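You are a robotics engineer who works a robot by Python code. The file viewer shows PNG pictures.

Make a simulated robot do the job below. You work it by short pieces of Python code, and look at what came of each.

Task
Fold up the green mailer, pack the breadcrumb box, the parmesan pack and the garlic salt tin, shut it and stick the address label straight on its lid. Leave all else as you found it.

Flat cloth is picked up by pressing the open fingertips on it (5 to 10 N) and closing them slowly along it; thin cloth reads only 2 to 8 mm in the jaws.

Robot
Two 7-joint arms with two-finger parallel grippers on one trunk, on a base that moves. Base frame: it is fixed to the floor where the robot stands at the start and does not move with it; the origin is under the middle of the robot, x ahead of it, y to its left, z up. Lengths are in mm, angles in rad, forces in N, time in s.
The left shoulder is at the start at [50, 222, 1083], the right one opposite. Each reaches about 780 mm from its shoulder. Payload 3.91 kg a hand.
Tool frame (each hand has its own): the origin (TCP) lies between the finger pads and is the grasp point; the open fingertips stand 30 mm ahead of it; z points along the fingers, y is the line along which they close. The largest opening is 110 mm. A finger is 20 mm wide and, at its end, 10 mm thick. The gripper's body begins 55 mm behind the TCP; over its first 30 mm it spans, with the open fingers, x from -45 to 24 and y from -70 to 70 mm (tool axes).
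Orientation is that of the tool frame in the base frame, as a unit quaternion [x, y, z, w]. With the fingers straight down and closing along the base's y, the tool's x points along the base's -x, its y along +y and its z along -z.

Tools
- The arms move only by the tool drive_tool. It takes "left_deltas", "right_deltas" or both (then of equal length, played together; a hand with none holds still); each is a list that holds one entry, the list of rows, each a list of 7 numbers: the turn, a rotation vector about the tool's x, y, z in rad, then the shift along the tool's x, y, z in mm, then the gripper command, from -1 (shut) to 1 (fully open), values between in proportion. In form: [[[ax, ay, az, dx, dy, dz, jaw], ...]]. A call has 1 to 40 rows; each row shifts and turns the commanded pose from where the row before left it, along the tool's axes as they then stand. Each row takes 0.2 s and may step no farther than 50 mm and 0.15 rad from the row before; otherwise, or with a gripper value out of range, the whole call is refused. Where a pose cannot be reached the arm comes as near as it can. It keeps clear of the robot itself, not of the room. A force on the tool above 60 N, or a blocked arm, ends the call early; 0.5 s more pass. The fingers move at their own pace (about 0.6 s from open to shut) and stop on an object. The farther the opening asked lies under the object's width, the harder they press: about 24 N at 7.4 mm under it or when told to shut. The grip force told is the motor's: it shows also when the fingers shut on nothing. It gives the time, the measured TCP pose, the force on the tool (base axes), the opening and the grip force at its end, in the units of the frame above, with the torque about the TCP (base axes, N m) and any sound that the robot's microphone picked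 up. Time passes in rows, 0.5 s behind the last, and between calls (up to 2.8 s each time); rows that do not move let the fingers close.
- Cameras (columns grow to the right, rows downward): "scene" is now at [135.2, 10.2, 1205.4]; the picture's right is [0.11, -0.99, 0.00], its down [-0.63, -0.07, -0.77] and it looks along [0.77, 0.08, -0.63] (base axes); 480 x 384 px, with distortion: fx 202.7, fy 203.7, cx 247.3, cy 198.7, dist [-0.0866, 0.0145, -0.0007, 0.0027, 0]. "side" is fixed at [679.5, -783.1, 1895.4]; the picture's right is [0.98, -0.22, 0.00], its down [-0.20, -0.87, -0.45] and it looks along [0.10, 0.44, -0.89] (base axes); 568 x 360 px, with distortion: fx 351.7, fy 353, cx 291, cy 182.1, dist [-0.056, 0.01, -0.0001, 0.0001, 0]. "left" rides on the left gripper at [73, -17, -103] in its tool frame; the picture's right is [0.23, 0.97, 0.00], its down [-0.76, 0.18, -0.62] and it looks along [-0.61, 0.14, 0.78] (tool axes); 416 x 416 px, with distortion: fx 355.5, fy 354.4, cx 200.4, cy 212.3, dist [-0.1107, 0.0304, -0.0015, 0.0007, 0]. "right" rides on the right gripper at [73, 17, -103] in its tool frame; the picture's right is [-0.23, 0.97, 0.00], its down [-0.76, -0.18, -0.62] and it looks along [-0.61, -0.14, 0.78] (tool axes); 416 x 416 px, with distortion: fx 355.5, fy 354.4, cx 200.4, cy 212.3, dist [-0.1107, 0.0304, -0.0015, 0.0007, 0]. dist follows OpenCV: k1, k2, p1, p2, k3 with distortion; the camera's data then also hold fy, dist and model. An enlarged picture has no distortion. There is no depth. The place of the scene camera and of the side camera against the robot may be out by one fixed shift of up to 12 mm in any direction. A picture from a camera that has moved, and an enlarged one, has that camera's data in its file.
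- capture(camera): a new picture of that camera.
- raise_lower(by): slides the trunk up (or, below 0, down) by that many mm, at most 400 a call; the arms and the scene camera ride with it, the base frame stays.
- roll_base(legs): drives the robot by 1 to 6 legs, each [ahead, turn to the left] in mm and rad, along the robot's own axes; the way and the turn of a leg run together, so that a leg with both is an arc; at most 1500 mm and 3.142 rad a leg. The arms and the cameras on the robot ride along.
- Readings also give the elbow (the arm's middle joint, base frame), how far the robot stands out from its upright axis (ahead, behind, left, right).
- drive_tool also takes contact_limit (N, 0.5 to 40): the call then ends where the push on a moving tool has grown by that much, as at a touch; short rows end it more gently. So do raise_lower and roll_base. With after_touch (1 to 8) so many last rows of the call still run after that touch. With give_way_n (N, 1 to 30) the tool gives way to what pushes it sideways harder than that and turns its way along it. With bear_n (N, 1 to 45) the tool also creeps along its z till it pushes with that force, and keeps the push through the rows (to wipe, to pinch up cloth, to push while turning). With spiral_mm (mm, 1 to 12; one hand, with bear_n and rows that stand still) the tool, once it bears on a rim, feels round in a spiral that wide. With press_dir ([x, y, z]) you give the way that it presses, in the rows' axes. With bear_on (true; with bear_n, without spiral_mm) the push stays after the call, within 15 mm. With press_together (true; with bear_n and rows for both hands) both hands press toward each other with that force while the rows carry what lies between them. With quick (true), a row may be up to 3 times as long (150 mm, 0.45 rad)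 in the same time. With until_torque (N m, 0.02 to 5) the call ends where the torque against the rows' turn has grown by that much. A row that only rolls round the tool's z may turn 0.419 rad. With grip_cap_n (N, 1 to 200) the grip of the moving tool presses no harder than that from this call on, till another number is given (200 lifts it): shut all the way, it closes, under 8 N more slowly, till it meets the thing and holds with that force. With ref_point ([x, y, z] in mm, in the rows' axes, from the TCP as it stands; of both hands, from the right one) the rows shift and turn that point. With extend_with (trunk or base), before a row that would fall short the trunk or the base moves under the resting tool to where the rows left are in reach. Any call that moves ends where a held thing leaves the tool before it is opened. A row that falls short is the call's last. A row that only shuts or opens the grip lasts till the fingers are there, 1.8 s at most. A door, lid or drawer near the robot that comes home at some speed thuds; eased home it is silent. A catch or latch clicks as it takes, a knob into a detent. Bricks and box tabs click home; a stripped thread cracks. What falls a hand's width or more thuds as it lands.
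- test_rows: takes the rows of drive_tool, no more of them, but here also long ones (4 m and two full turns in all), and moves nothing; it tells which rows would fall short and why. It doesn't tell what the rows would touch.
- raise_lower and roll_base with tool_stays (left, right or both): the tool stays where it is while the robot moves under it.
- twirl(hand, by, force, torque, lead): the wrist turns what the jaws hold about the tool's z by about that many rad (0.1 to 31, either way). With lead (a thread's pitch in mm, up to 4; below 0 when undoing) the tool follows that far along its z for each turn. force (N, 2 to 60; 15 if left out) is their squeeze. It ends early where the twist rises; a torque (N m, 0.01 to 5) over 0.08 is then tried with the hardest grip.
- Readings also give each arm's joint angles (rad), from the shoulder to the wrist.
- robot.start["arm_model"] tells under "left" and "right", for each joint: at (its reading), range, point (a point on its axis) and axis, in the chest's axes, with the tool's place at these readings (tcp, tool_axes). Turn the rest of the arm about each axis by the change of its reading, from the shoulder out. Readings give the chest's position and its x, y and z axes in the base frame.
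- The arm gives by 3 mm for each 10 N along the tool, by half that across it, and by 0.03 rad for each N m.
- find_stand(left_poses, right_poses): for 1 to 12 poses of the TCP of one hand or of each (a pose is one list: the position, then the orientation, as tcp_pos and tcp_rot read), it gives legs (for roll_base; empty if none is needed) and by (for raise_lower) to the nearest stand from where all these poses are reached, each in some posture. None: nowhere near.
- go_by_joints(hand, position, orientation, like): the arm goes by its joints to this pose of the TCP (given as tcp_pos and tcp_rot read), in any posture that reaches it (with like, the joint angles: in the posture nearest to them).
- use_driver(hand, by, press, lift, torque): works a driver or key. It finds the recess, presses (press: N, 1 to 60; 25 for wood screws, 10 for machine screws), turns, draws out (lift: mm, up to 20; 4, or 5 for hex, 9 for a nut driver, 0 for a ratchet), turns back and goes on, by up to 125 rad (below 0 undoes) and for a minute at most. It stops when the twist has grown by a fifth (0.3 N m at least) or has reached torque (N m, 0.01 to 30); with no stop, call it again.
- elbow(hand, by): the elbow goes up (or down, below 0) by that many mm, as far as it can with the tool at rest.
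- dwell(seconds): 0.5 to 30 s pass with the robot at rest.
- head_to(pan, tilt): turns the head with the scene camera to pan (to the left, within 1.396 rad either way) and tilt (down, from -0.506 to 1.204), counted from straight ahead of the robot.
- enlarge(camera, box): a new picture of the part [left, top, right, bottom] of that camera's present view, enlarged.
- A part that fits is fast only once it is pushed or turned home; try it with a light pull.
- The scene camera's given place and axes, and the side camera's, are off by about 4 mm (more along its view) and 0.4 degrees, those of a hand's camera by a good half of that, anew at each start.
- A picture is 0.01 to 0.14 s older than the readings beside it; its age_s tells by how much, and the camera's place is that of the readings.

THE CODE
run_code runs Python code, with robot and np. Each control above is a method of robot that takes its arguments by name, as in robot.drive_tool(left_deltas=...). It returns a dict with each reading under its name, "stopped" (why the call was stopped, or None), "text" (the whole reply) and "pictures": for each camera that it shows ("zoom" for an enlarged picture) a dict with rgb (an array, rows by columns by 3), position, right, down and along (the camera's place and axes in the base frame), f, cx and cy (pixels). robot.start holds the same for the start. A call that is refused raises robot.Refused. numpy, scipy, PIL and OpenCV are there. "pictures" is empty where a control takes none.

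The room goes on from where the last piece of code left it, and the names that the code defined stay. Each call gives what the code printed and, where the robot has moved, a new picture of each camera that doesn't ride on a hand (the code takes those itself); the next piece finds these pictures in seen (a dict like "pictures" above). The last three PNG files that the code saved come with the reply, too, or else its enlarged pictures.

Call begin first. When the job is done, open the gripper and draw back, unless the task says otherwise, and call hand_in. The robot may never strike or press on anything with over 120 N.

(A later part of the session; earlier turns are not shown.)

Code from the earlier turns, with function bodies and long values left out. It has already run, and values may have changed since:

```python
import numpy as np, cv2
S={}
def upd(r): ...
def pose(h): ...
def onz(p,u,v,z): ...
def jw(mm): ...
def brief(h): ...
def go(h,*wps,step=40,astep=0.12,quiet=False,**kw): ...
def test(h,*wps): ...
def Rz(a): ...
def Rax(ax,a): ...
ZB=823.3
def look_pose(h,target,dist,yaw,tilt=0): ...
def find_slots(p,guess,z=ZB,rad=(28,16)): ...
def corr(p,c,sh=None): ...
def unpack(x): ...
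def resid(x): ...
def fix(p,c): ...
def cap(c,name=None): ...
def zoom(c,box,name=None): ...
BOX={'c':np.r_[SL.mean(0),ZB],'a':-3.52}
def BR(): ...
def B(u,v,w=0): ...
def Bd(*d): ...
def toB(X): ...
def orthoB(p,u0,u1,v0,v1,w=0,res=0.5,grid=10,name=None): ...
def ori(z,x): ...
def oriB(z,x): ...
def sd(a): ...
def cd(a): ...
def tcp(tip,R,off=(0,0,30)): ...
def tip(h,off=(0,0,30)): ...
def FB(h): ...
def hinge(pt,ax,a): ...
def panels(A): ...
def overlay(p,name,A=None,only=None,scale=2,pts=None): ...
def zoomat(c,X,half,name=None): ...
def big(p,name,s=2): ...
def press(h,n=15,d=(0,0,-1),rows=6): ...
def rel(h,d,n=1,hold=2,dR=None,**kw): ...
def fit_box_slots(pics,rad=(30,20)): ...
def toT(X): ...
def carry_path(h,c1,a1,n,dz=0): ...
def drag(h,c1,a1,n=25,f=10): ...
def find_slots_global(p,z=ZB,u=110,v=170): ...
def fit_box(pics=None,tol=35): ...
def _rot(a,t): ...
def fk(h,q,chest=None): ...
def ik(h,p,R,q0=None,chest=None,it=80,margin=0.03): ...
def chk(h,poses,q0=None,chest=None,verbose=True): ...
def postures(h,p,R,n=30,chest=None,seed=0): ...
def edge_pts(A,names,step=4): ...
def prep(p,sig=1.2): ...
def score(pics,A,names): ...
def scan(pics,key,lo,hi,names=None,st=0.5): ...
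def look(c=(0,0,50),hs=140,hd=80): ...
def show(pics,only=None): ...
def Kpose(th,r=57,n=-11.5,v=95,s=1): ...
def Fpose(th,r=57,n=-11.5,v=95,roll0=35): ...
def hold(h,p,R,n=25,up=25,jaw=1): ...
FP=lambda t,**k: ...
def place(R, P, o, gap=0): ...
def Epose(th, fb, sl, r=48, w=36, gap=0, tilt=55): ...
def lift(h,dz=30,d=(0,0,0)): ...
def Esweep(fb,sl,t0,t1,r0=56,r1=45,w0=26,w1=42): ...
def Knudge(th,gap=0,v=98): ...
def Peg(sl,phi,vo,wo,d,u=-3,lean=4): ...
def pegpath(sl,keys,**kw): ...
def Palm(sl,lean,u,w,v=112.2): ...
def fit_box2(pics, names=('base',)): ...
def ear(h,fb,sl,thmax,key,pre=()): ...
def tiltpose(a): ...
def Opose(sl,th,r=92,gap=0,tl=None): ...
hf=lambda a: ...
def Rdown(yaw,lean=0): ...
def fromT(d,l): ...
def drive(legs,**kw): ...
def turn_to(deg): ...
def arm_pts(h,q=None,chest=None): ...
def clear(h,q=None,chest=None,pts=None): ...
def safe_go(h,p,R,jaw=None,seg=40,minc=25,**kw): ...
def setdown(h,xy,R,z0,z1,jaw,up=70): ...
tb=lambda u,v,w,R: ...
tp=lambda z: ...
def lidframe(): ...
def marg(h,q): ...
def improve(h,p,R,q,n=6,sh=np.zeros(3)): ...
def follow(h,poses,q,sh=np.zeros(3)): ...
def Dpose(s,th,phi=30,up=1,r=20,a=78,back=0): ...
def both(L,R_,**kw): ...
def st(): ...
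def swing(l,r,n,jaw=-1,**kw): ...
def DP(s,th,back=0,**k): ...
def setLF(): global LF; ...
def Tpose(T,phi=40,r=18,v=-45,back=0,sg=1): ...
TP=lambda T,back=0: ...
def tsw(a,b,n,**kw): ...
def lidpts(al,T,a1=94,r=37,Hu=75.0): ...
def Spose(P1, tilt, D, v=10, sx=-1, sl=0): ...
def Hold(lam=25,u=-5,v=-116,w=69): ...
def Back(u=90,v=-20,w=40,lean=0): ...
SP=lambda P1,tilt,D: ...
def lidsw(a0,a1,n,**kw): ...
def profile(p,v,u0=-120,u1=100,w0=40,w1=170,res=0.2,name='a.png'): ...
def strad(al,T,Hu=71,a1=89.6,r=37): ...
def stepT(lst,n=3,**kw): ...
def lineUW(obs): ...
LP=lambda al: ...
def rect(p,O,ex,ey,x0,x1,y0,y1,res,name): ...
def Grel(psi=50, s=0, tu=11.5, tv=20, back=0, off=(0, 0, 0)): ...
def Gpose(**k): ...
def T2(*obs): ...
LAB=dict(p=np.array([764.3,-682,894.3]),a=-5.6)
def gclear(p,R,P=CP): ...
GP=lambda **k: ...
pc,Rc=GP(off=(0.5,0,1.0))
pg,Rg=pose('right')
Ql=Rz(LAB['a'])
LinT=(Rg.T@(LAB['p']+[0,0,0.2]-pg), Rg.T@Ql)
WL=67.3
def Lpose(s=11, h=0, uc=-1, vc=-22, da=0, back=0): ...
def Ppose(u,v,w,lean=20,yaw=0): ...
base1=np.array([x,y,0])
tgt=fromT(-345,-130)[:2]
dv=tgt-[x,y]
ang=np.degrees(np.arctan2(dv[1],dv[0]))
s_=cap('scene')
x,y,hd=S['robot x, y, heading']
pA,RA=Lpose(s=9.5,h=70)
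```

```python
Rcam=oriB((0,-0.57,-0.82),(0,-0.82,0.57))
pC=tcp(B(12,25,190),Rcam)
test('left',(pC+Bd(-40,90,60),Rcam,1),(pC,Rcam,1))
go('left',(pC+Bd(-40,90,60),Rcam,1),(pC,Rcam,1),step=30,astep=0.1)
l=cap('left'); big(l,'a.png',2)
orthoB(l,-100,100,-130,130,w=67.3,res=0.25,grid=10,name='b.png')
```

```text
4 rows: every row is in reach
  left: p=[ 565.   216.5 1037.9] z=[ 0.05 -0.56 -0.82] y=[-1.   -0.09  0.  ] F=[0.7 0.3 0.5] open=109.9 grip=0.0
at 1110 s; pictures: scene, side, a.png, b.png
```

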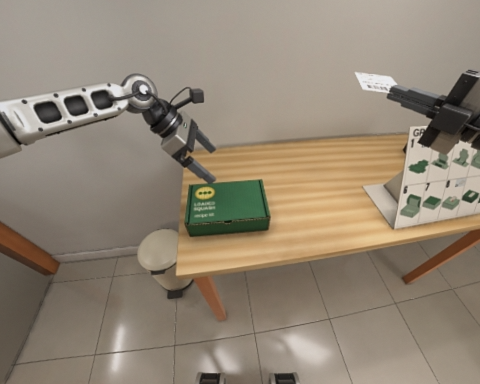

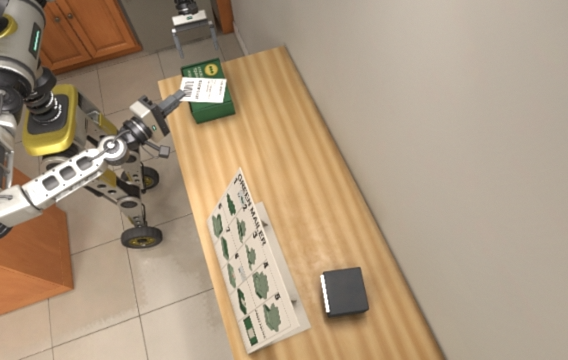

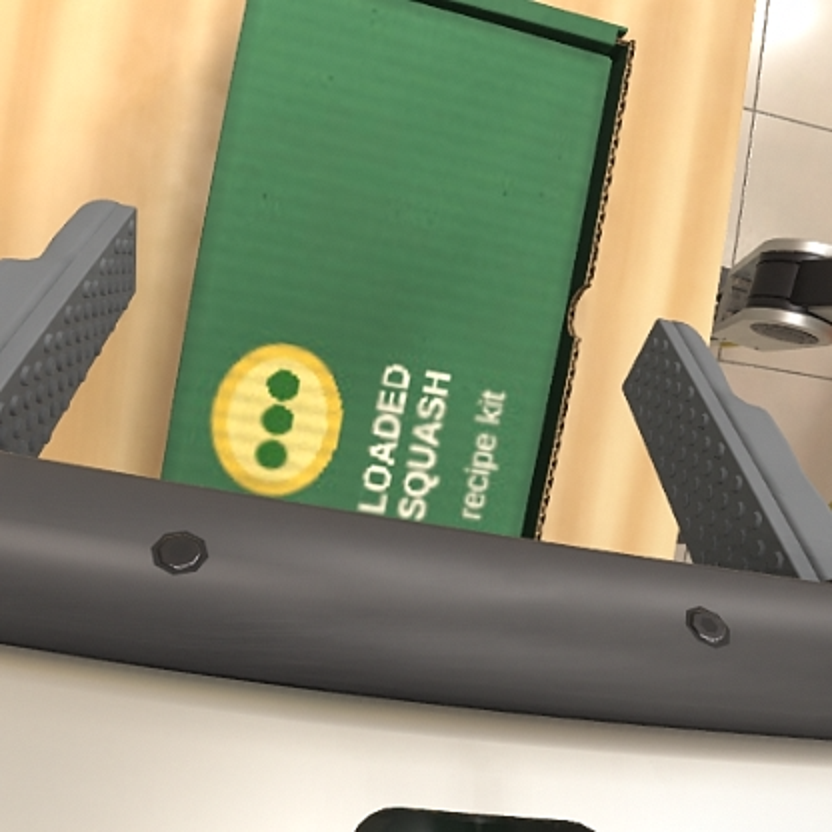

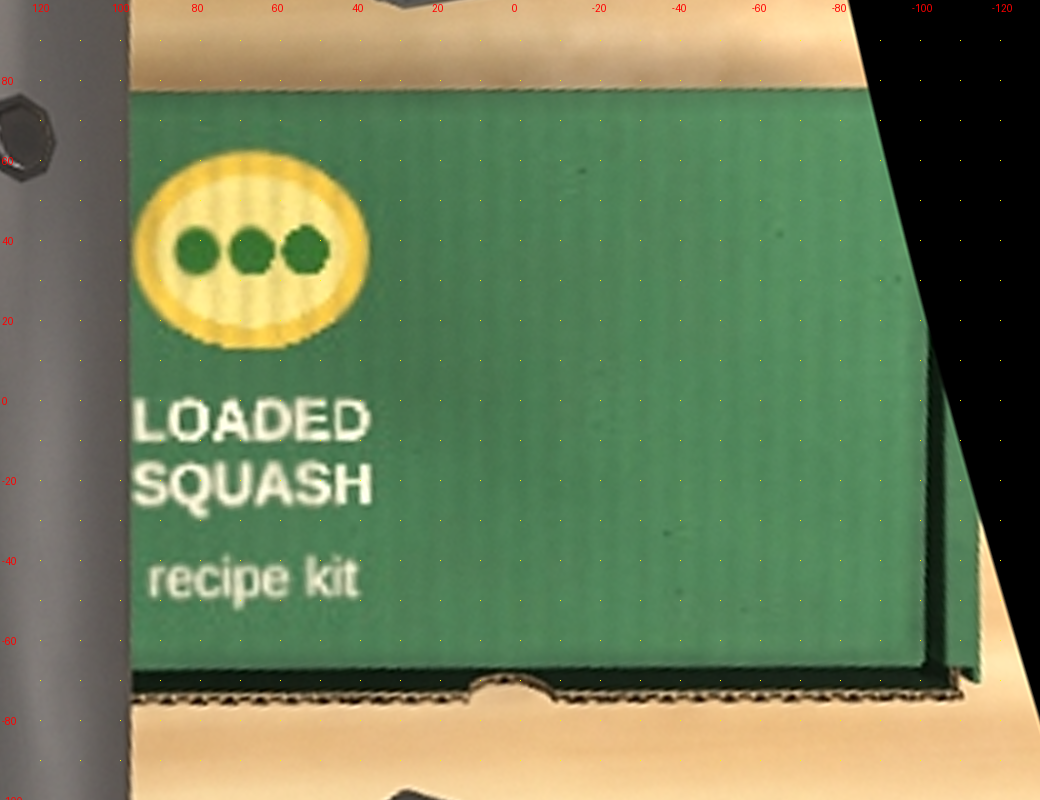

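```python
BOX['c']=BOX['c']+Bd(3.2,1.5,0); BOX['a']+=0.22; print(BOX)
WL=68.5
LPo=lambda **k: Lpose(**{**dict(s=9.5,uc=2,vc=-21.5),**k})
pA,RA=LPo(h=45)
go('right',(pA+Bd(-50,-110,130),RA,-1),(pA+Bd(-20,-50,20),RA,-1),step=20,astep=0.06)
go('right',(*LPo(h=25),-1),step=8,contact_limit=4)
print(S['right_joint angles'],S['right_elbow'])
l=cap('left'); z4=zoomat('side',B(-20,-40,80),110); s_=zoomat('scene',B(-20,-40,80),130)
big(l,'a.png',2); big(z4,'b.png',2); big(s_,'c.png',2)
```

```text
{'c': array([559.77, 174.24, 823.3 ]), 'a': np.float64(5.617697820903636)}
  right: p=[492.6  53.4 978.5] z=[ 0.51  0.85 -0.11] y=[-0.19 -0.01 -0.98] F=[-0.5  0.2 -1. ] open=0.1 grip=23.4
  right: p=[505.7 103.2 939.2] z=[ 0.5   0.86 -0.11] y=[-0.19 -0.02 -0.98] F=[-0.6 -0.1  0.9] open=0.1 grip=23.2
[0.59, 0.658, -1.194, 1.642, -0.044, 0.169, -0.59] [231.7, -269.6, 1034.8]
at 1116 s; pictures: scene, side, a.png, b.png, c.png
```

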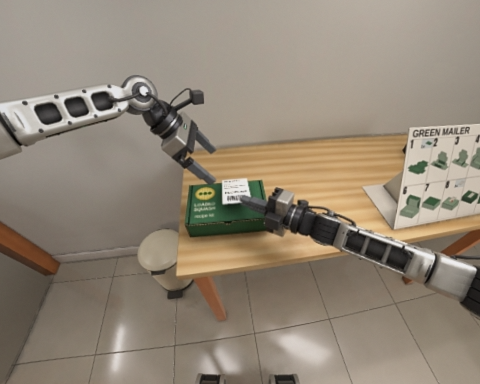

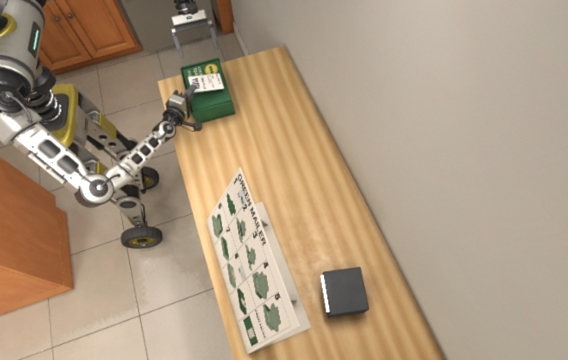

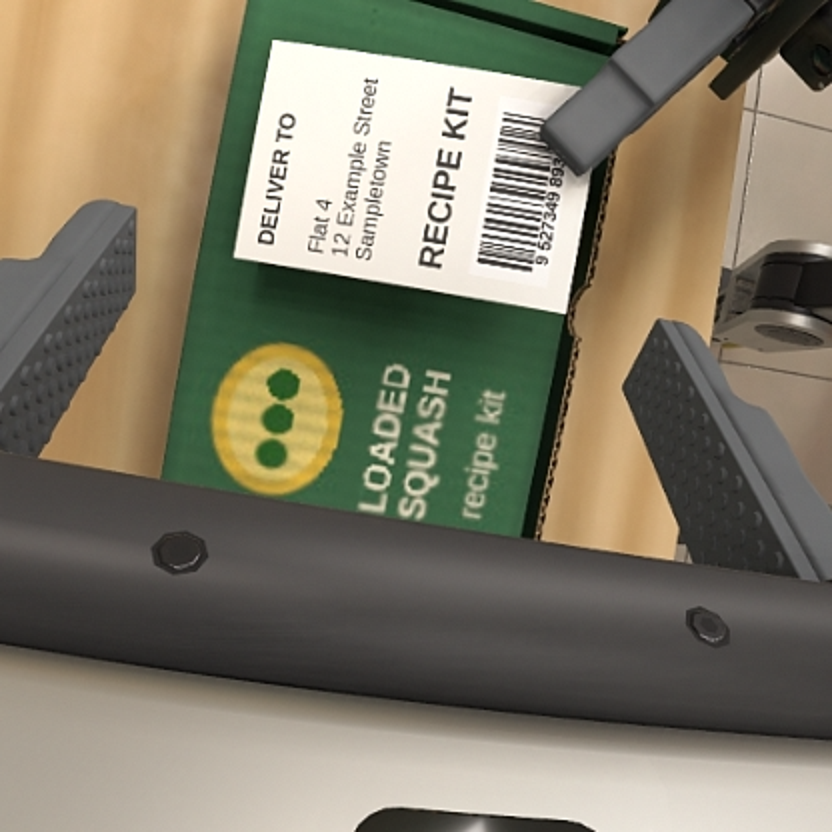

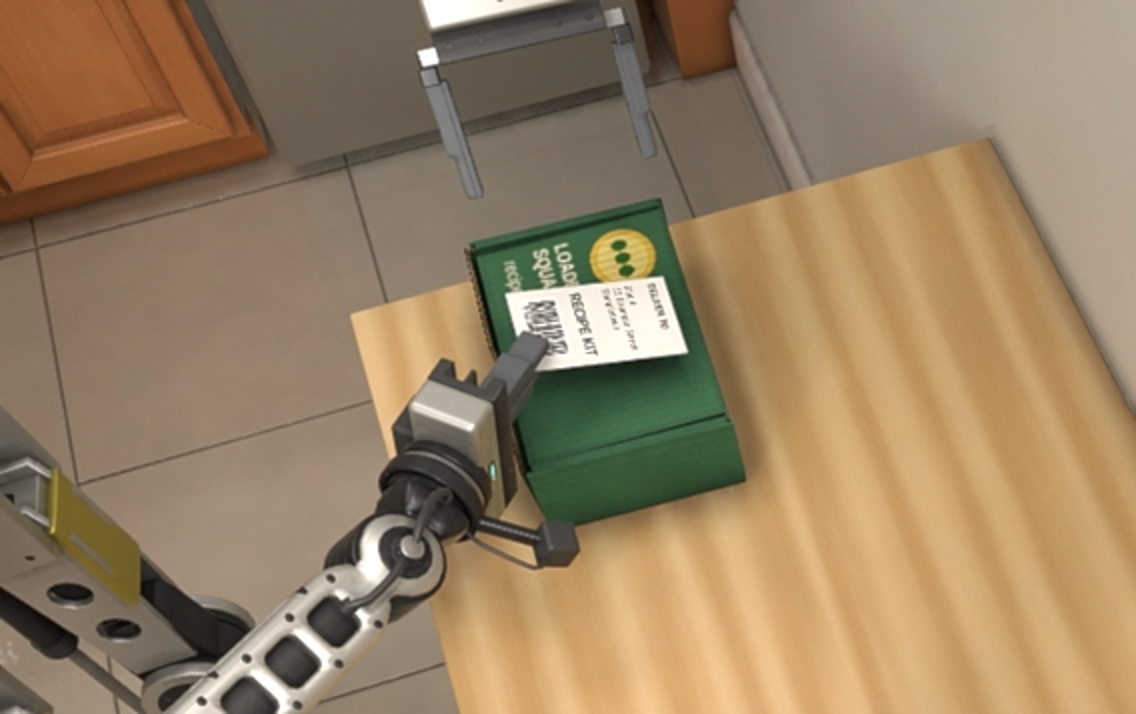

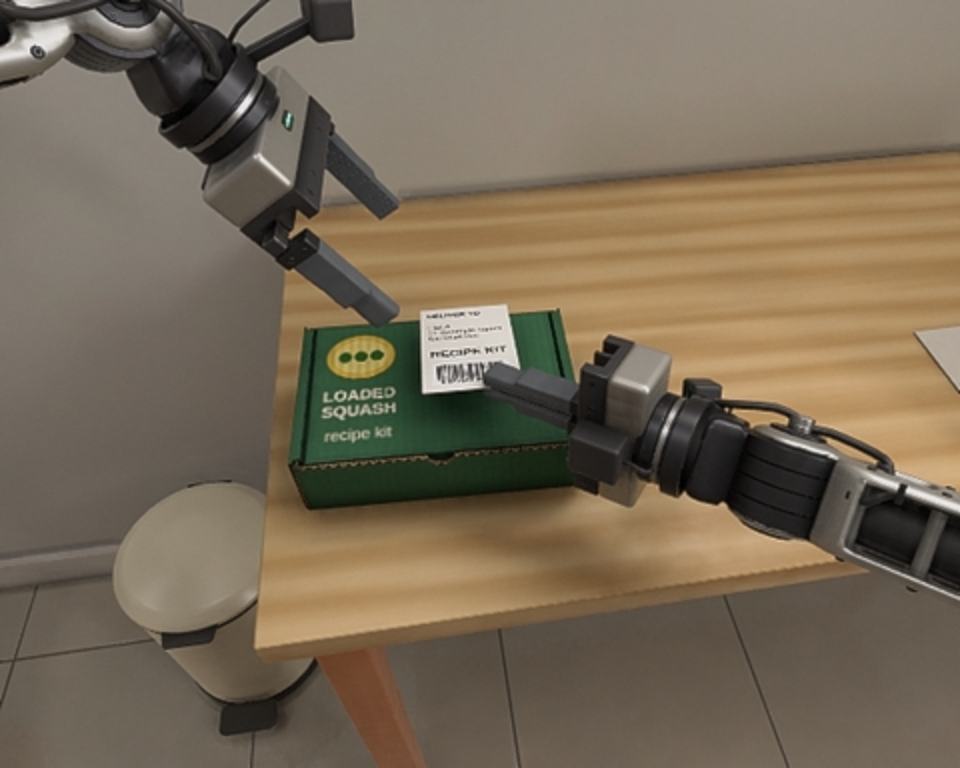

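```python
def corners(l,z4,s_,px):
    out={}
    for k,(a,b,c) in px.items():
        X,res=T2((l,*a),(z4,*b),(s_,*c)); out[k]=toB(X); print(k,out[k].round(1),np.round(res,1))
    return out
Cn=corners(l,z4,s_,{'BL':((233.5,258.5),(663,276),(420,309)),'BR':((272,40.5),(688,353),(508,305)),'FL':((565,315),(505,293),(421,393))})
e1=Cn['BL']-Cn['FL']; e2=Cn['BL']-Cn['BR']
print(np.linalg.norm(e1),np.linalg.norm(e2),'yaw',np.degrees(np.arctan2(e1[1],e1[0])),np.degrees(np.arctan2(-e2[0],e2[1])),'slope',np.degrees(np.arcsin(-e1[2]/np.linalg.norm(e1))),'roll',np.degrees(np.arcsin(e2[2]/np.linalg.norm(e2))))
p,R_=pose('right')
for k,c in (('BL',(114,75,0)),('BR',(114,0,0)),('FL',(0,75,0))): print(k,toB(p+R_@(LinT[0]+LinT[1]@np.array(c))).round(1))
# lid corners for reference
print(toB(T2((l,611,57),(z4,532,472),(s_,566,455))[0]))
```

```text
BL [57.5 11.3 94.5] [0.5 0.9 0.6]
BR [ 58.2 -65.2  92.4] [1.1 0.8 0.7]
FL [-54.5  11.  114.2] [0.9 0.6 0.7]
113.73825513579085 76.55721154591195 yaw 0.15883386626412305 0.46367960484684834 slope 9.99989580696804 roll 1.5839813705260557
BL [58.  15.4 95. ]
BR [ 58.4 -59.6  95.3]
FL [-54.5  14.9 113.8]
[ -74.85 -102.74   53.83]
at 1116 s; pictures: none, as the robot has not moved
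```

```python
LPo=lambda **k: Lpose(**{**dict(s=9.0,uc=2.5,vc=-18,da=-0.25),**k})
go('right',(*LPo(h=8),-1),step=3,contact_limit=2.5); print(S['right_wrist_torque'])
def farw():
    p,R_=pose('right'); c=p+R_@(LinT[0]+LinT[1]@np.array([114,37.5,0])); return toB(c).round(1)
for h_ in (5,3.5,2,0.5,-1):
    go('right',(*LPo(h=h_),-1,3),quiet=True)
    Tq=np.array(S['right_wrist_torque']); print(h_,farw(),FB('right').round(1),Tq)
    if Tq[1]<-0.06: break
l=cap('left'); z4=zoomat('side',B(-20,-40,80),90); r=cap('right')
big(l,'a.png',2); big(z4,'b.png',2); big(r,'c.png',2)
```

```text
right: p=[504.7 108.1 919.7] z=[ 0.51  0.85 -0.11] y=[-0.18 -0.02 -0.98] F=[0.1 0.2 0.3] open=0.1 grip=23.3
[-0.01, 0.02, -0.04]
5 [ 60.5 -16.7  75.6] [ 0.7 -0.4 -0.1] [-0.01  0.01 -0.01]
3.5 [ 59.7 -18.9  71.2] [ 0.7 -0.6 -0.3] [ 0.   -0.02  0.02]
2 [ 59.2 -17.2  73.3] [-1.2 -0.2  0.4] [0.   0.01 0.02]
0.5 [ 60.2 -19.   69.7] [-0.2  0.5 -0.8] [-0.02  0.    0.04]
-1 [ 59.2 -17.5  69.2] [ 0.8 -0.5  0.5] [ 0.01 -0.03  0.01]
at 1122 s; pictures: scene, side, a.png, b.png, c.png
```

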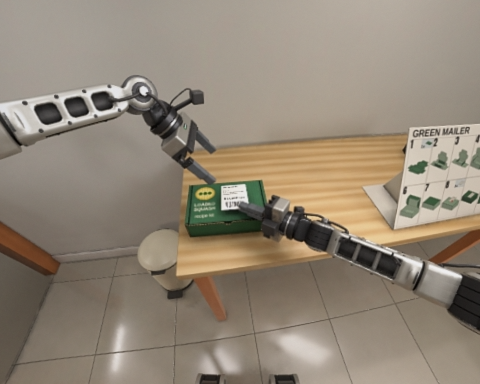

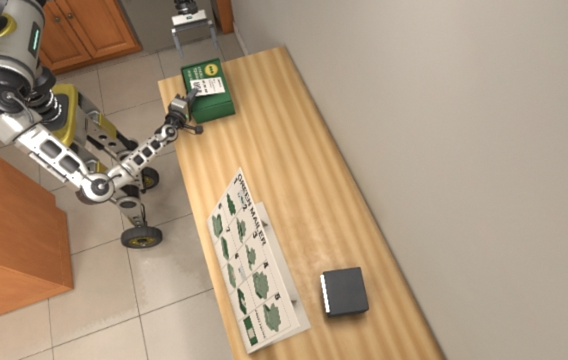

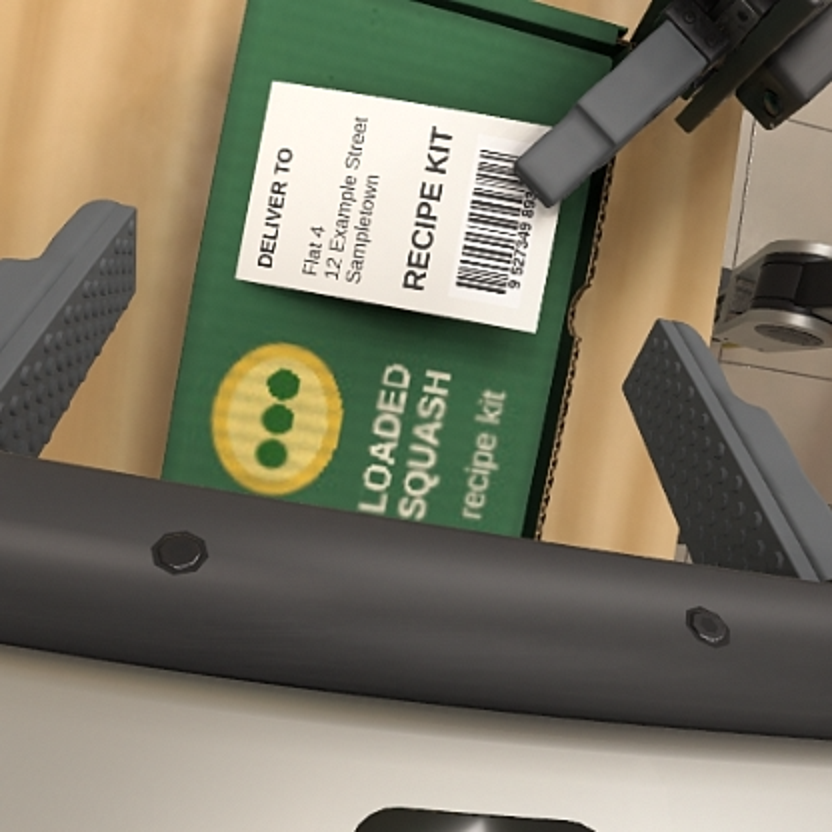

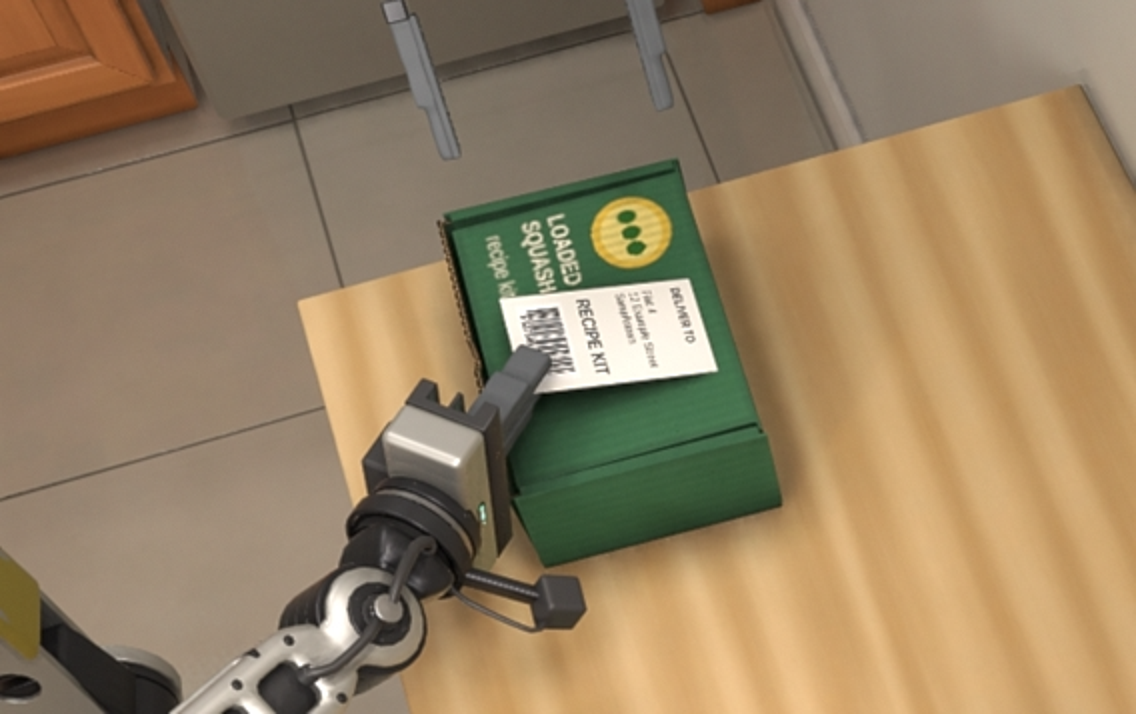

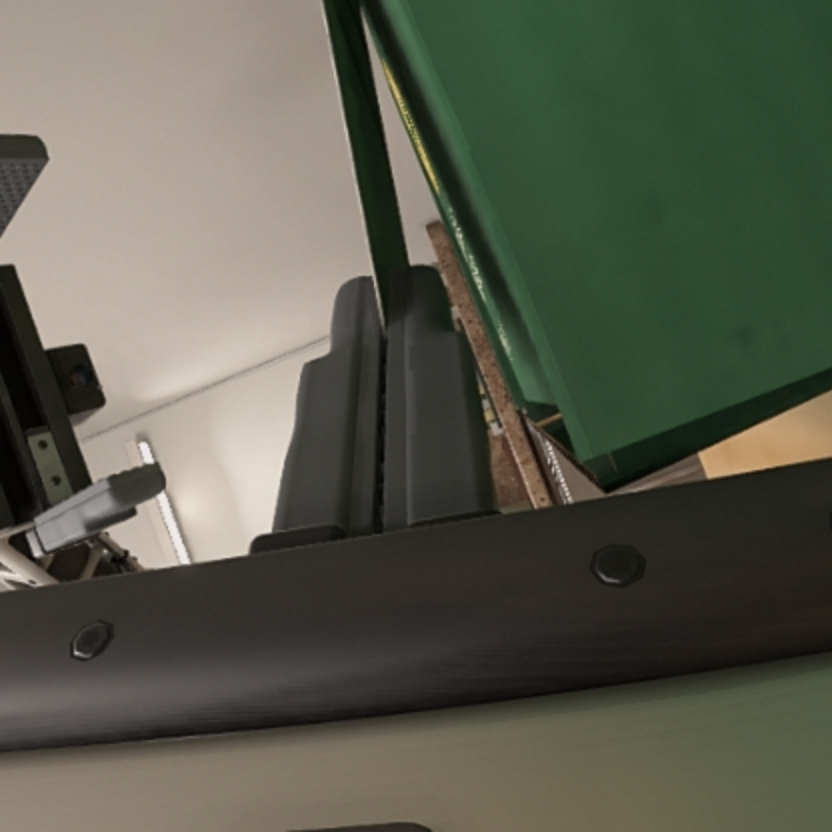

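```python
BLp=toB(onz(l,235/2-0.25,279/2-0.25,ZB+69.7)); BRp=toB(onz(l,272/2-0.25,81/2-0.25,ZB+69.7)); print(BLp,BRp,np.degrees(np.arctan2(-(BLp-BRp)[0],(BLp-BRp)[1])))
ue=(BLp[0]+BRp[0])/2; ve=(BLp[1]+BRp[1])/2
lean=25
def Pin(w,u=None):
    u=ue-5 if u is None else u
    return Ppose(u+10*np.cos(np.radians(lean)),ve,w+10*np.sin(np.radians(lean)),lean)
pP,RP=Pin(70+25)
test('left',(pP+Bd(0,30,70),RP,jw(36)),(pP,RP,jw(36)),(*Pin(70),jw(36)))
go('left',(pP+Bd(10,30,80),RP,jw(36)),step=20,astep=0.08,contact_limit=6)
go('left',(*Pin(70+14),jw(36)),step=8,contact_limit=4)
print(S['left_joint angles'],tip('left'))
l=cap('left'); z4=zoomat('side',B(20,-30,80),90); s_=zoomat('scene',B(0,-30,80),130)
big(l,'a.png',2); big(z4,'b.png',2); big(s_,'c.png',2)
```

```text
[58.98 16.07 69.7 ] [ 59.16 -59.51  69.7 ] 0.13235080812891103
7 rows: every row is in reach
  left: p=[ 618.4  188.6 1028.3] z=[ 0.42  0.03 -0.9 ] y=[-0.1   0.99 -0.01] F=[-0.2 -0.1  0.5] open=35.8 grip=0.1
  left: p=[612.2 156.2 940.2] z=[ 0.42  0.04 -0.91] y=[-0.1   0.99  0.  ] F=[0.3 0.1 0.1] open=35.8 grip=0.0
[1.567, 0.166, -2.016, 1.26, -1.904, 1.025, -1.742] [ 63.09 -22.99  89.71]
at 1131 s; pictures: scene, side, a.png, b.png, c.png
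```

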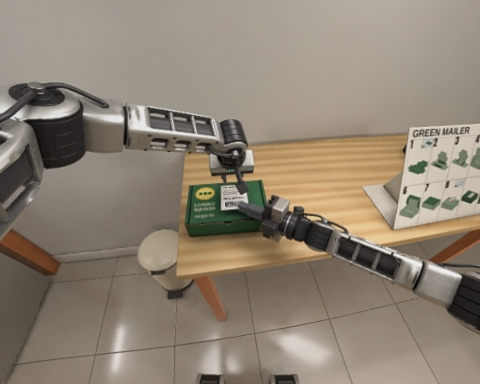

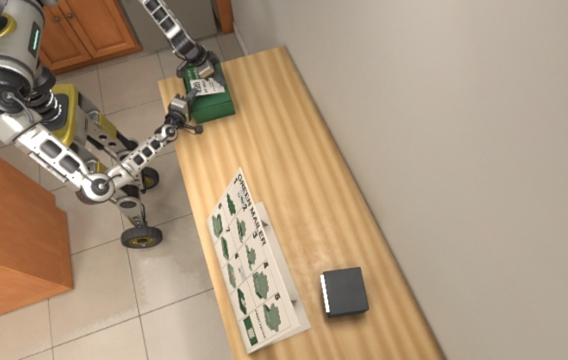

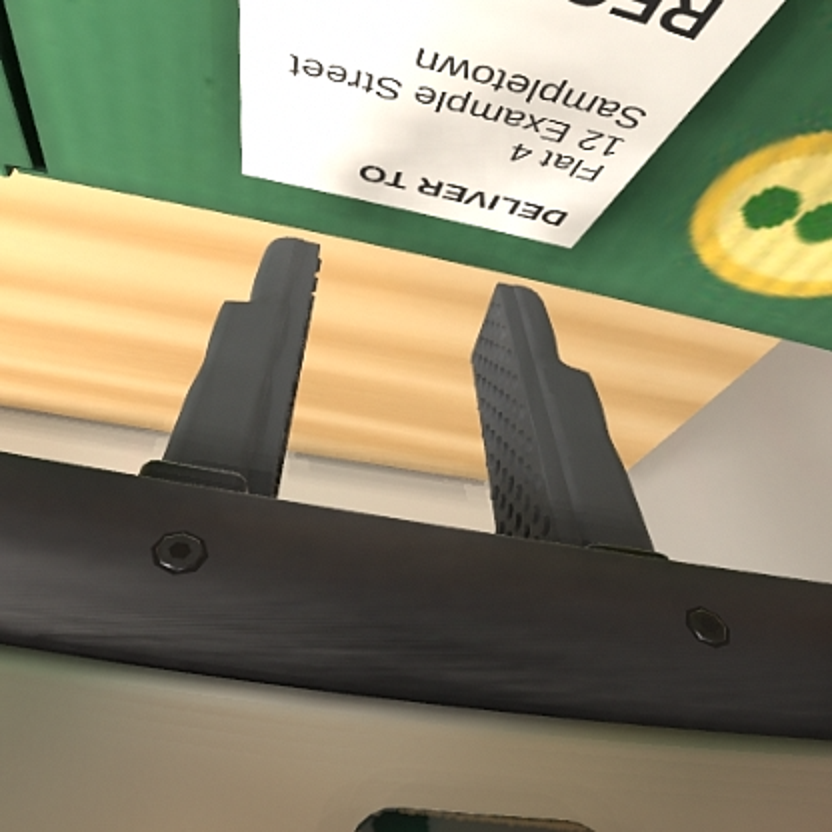

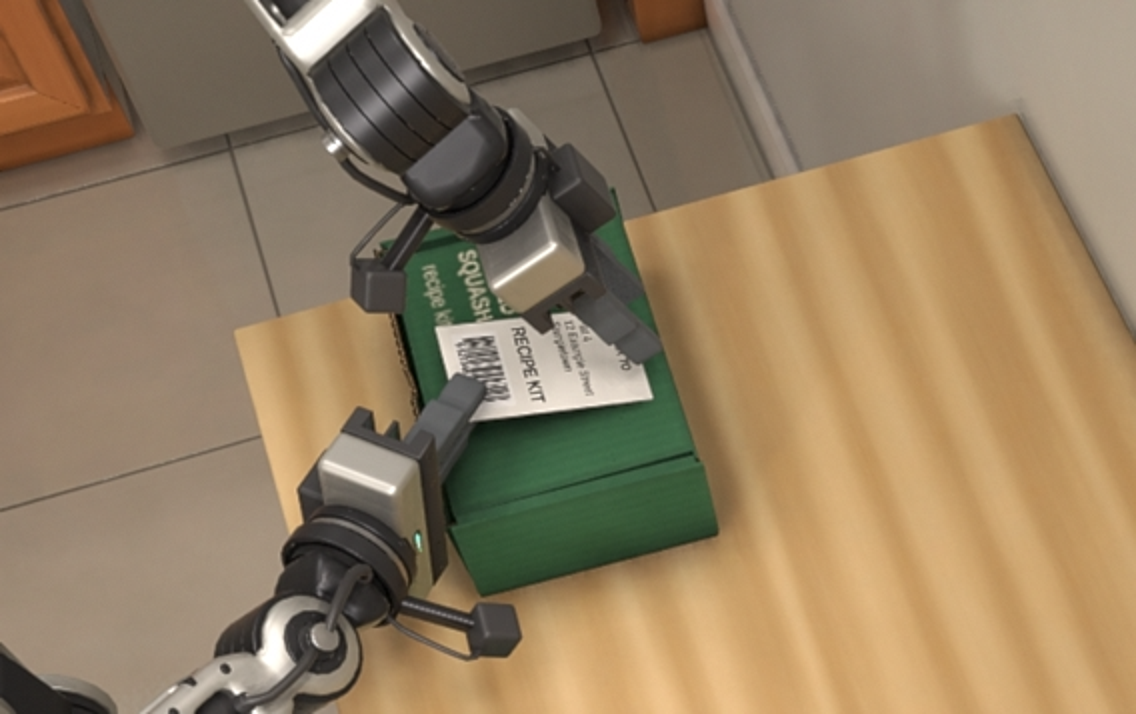

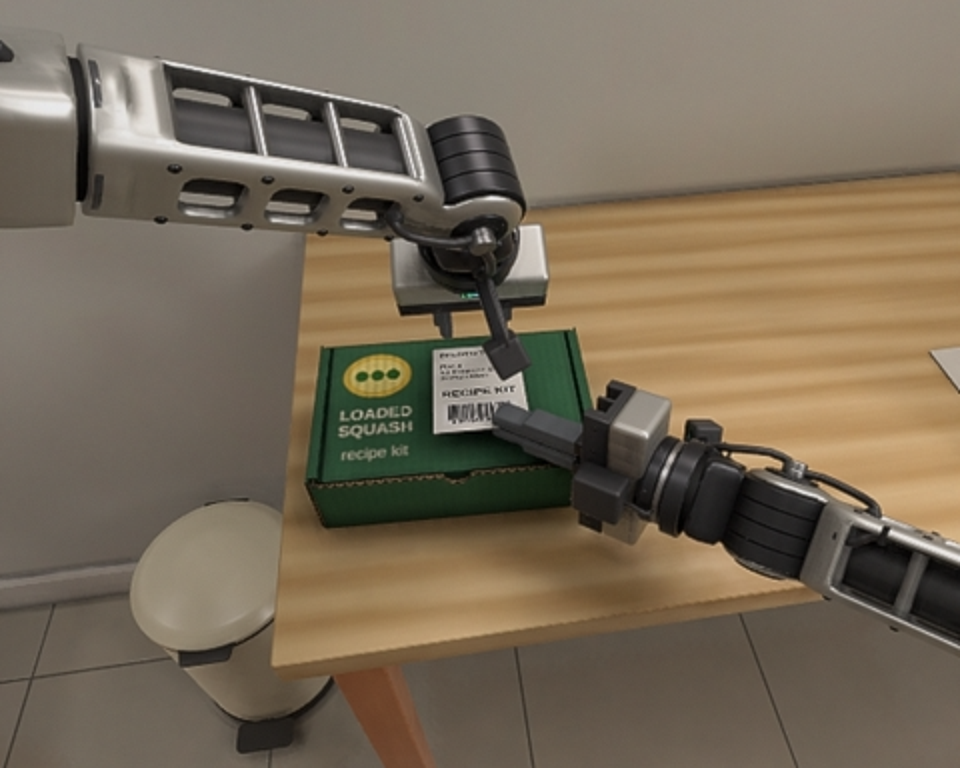

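```python
go('left',(*Pin(78,ue-8),jw(36)),step=2,contact_limit=2.5,quiet=True)
go('left',(*Pin(65,ue-8),jw(36)),step=0.8,contact_limit=2)
print(tip('left',(10,0,30)))
press('left',3); print(tip('left',(10,0,30))); st()
l=cap('left'); r=cap('right'); big(l,'a.png',2); big(r,'b.png',2)
```

```text
>> stopped in row 14 (left hand): the force on the tool changed by as much as was asked; the commanded pose now lies on the row's line, as far along as the tool got
  left: p=[608.9 158.8 924.1] z=[ 0.42  0.04 -0.91] y=[-0.09  1.   -0.  ] F=[ 0.4  0.5 -0.2] open=35.6 grip=0.1
     err [-0.22  1.53  4.38] 0.004
[ 51.05 -20.2   69.39]
  left: p=[608.9 158.8 924. ] z=[ 0.42  0.04 -0.91] y=[-0.09  1.   -0.  ] F=[0.2 1.3 2.2] open=35.9 grip=0.0
[ 51.05 -20.2   69.29]
    left F [0.3 1.3 2.2] T [-0.01  0.   -0.01] open 35.9 grip 0.0
    right F [ 1.1 -0.1 -0.4] T [-0.05  0.04  0.02] open 0.1 grip 22.8
at 1137 s; pictures: scene, side, a.png, b.png
```

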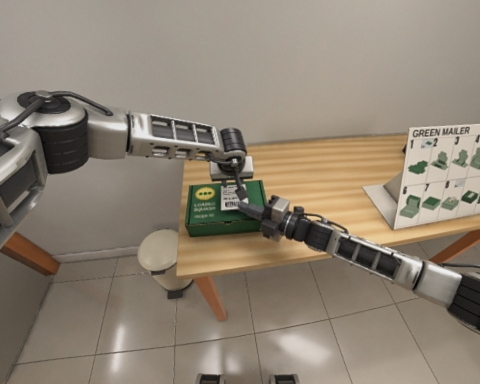

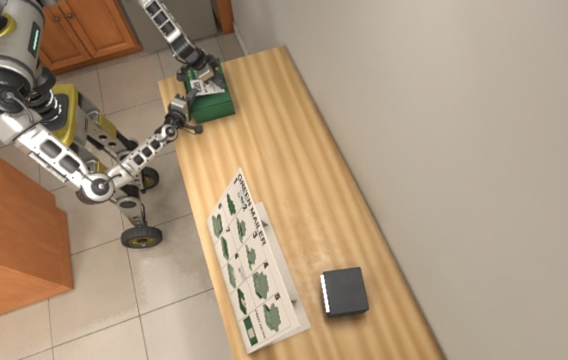

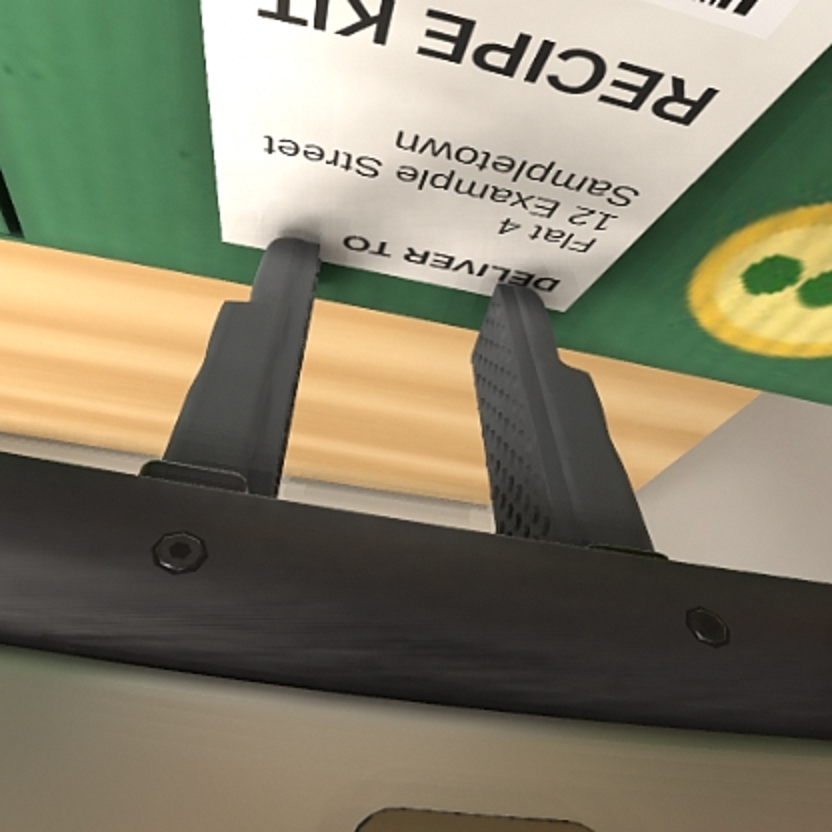

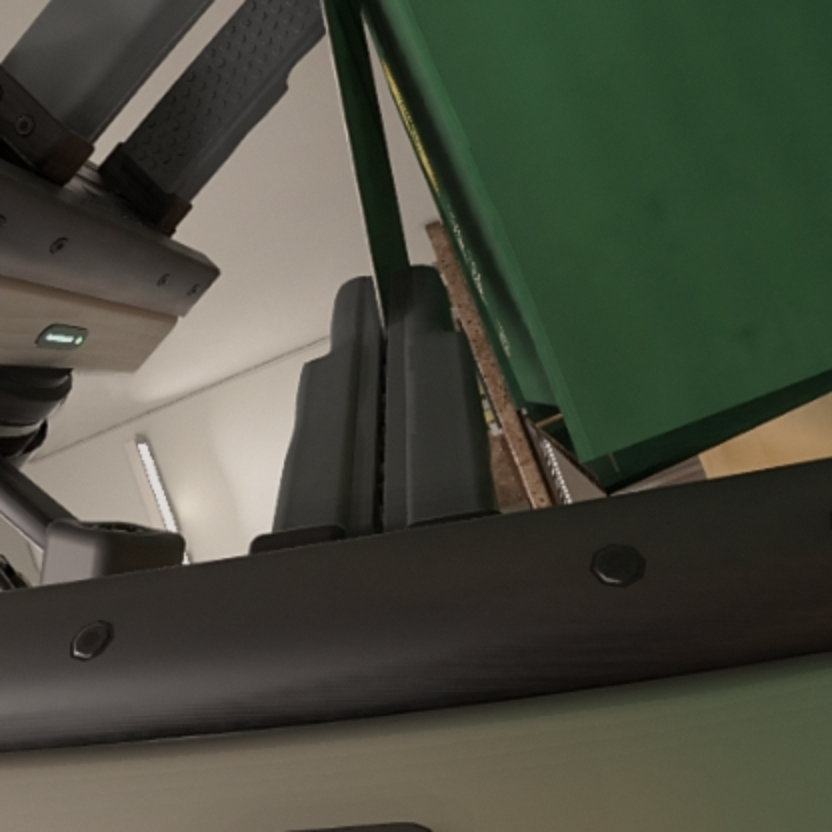

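```python
pr,Rr=pose('right')
both(None,[(pr,Rr,jw(j)) for j in (7,7,7,7)]); st()
r=cap('right'); big(r,'a.png',2)
go('right',(pr+Bd(-16,-2,0),Rr,jw(7)),step=2,quiet=True); st()
go('right',(pr+Bd(-38,-6,0),Rr,jw(7)),step=2); st()
l=cap('left'); z4=zoomat('side',B(0,-30,80),90); big(l,'b.png',2); big(z4,'c.png',2)
```

```text
right: p=[506.  110.3 911.5] z=[ 0.51  0.85 -0.11] y=[-0.18 -0.02 -0.98] F=[ 0.2 -0.2 -0.9] open=8.2 grip=0.3
    left F [-0.3  0.5  2.3] T [-0.03 -0.02 -0.01] open 35.9 grip 0.1
    right F [ 0.2 -0.2 -0.9] T [ 0.03 -0.02  0.03] open 8.2 grip 0.3
    left F [0.4 0.7 1.7] T [-0.01 -0.06 -0.02] open 35.9 grip 0.1
    right F [ 0.7 -0.3 -0.1] T [-0.01  0.02  0.  ] open 8.2 grip 0.7
  right: p=[467.6 100.6 911.8] z=[ 0.51  0.85 -0.11] y=[-0.18 -0.02 -0.98] F=[-0.9 -0.2 -0.5] open=8.2 grip=0.1
    left F [-1.4 -0.7  1.9] T [ 0.02  0.03 -0.01] open 35.9 grip 0.1
    right F [-0.9 -0.1 -0.5] T [0.04 0.03 0.  ] open 8.2 grip 0.1
at 1144 s; pictures: scene, side, a.png, b.png, c.png
```

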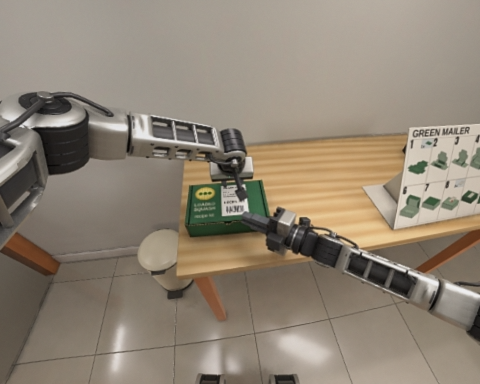

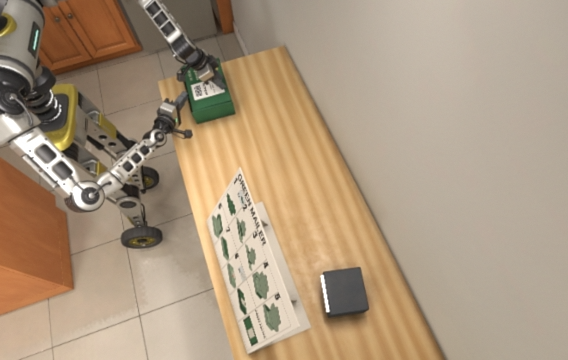

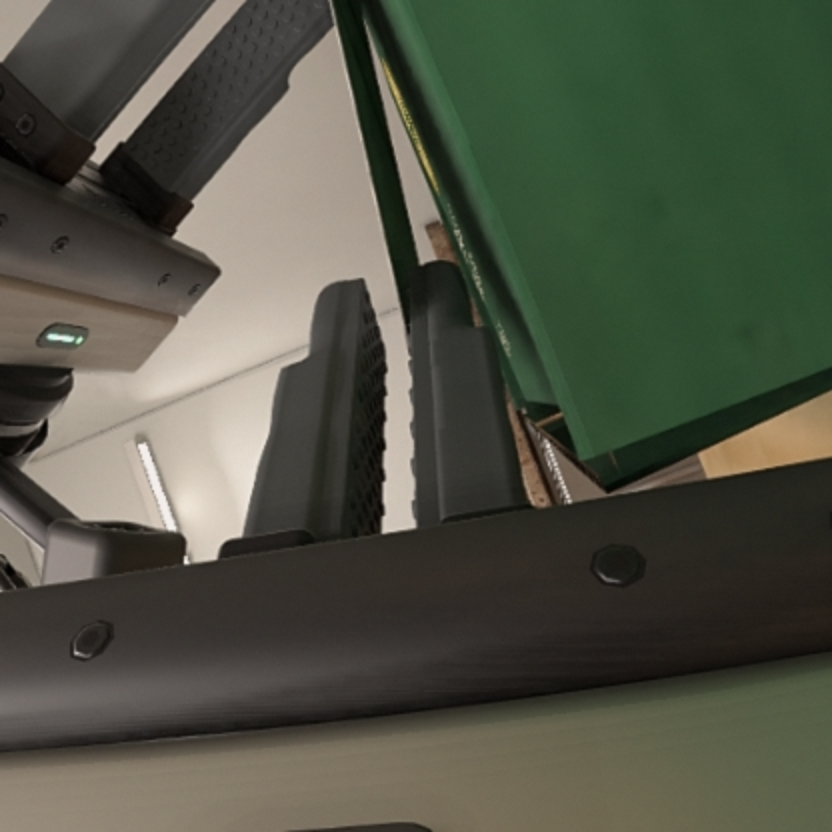

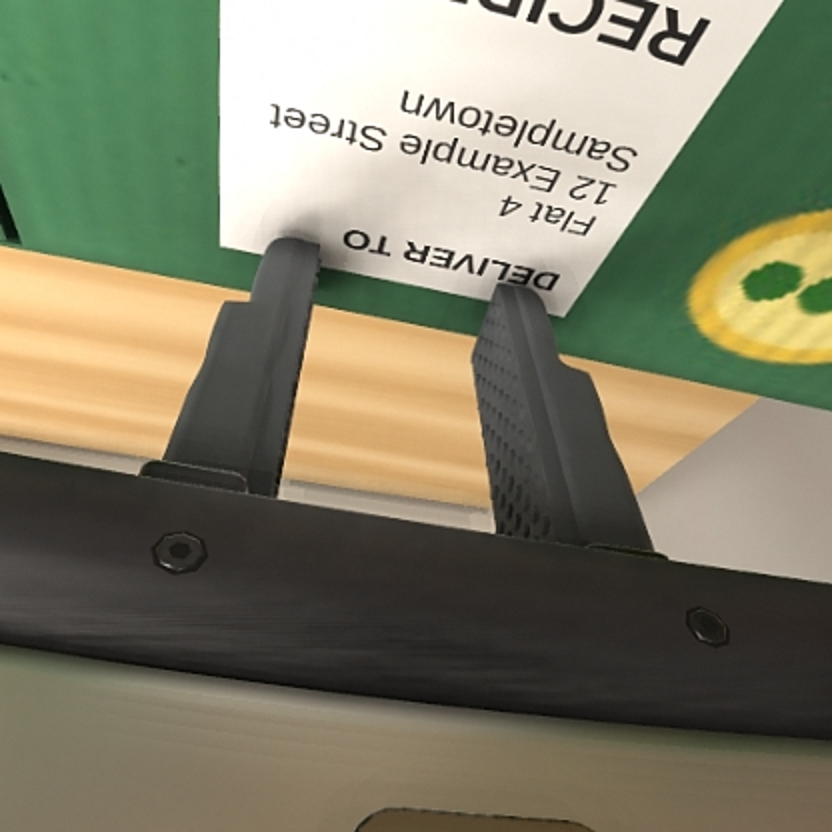

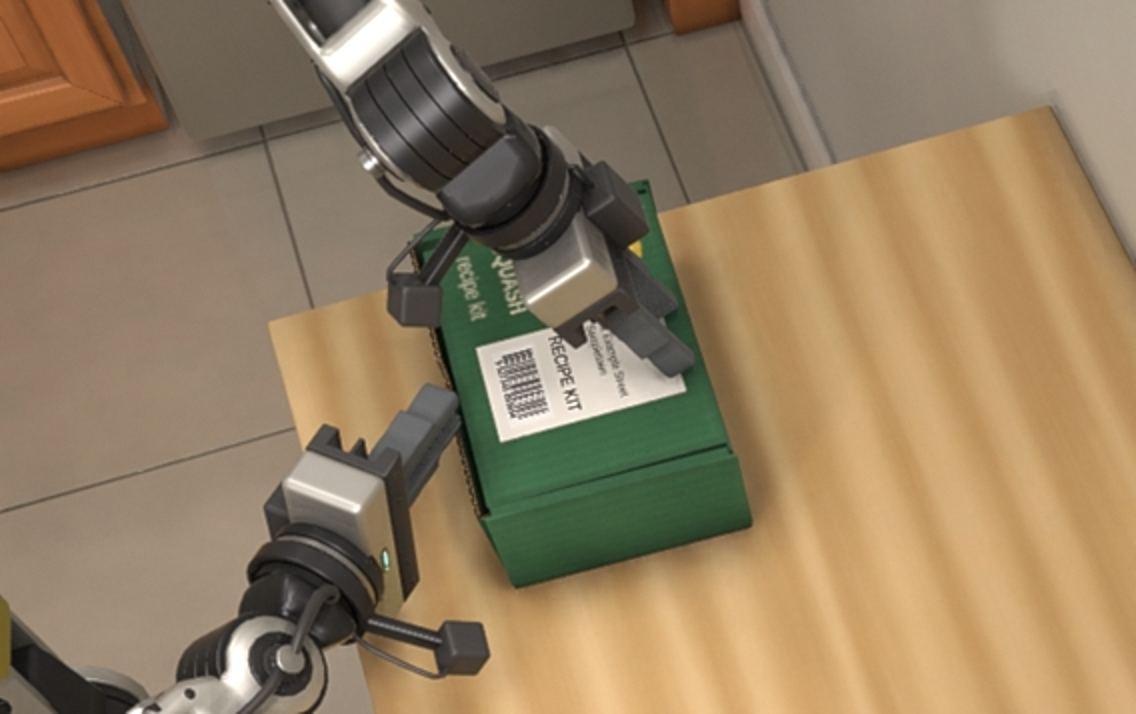

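```python
pr,Rr=pose('right')
go('right',(pr+Bd(-10,-60,30),Rr,jw(30)),(pr+Bd(30,-130,90),Rr,jw(30)),step=15)
def pressat(u,v,n=10,op=36,lean_=14,w0=66.5,hold=8):
    f=np.radians(lean_)
    P=lambda w: Ppose(u+10*np.cos(f),v,w+10*np.sin(f),lean_)
    go('left',(*P(w0+13),jw(op)),step=12,astep=0.06,quiet=True)
    go('left',(*P(w0-8),jw(op)),step=1.2,contact_limit=2.5,quiet=True)
    w1=tip('left',(10,0,30)).round(1)
    press('left',n,rows=hold); print('   touch',w1,'pressed',tip('left',(10,0,30)).round(1),FB('left').round(1),S.get('heard'))
    p,R_=pose('left'); go('left',(p+[0,0,16],R_,jw(op)),step=4,quiet=True)
S.pop('heard',None)
press('left',10,rows=8); print(tip('left',(10,0,30)),FB('left'),S.get('heard'))
p,R_=pose('left'); go('left',(p+[0,0,16],R_,jw(36)),step=4,quiet=True)
pressat(2,ve,w0=67.5)
l=cap('left'); big(l,'a.png',2)
```

```text
right: p=[ 512.7  -25.8 1002.2] z=[ 0.51  0.85 -0.11] y=[-0.18 -0.02 -0.98] F=[ 0.3 -0.1  0.8] open=30.0 grip=0.0
     err [2.52 0.04 0.4 ] 0.0
  left: p=[608.  158.7 920.1] z=[ 0.43  0.04 -0.9 ] y=[-0.1  1.   0. ] F=[-1.2  1.4 10.5] open=35.8 grip=0.1
[ 50.35 -20.17  65.41] [-1.06  1.51 10.5 ] None
  >> stopped in row 16 (left hand): the force on the tool changed by as much as was asked; the commanded pose now lies on the row's line, as far along as the tool got
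  left: p=[566.7 153.8 920.8] z=[ 0.25  0.02 -0.97] y=[-0.09  1.   -0.  ] F=[-1.3  1.1  9.7] open=36.0 grip=0.0
   touch [  2.5 -21.1  66.3] pressed [  2.6 -21.1  66. ] [-1.2  1.2  9.7] None
at 1157 s; pictures: scene, side, a.png
```

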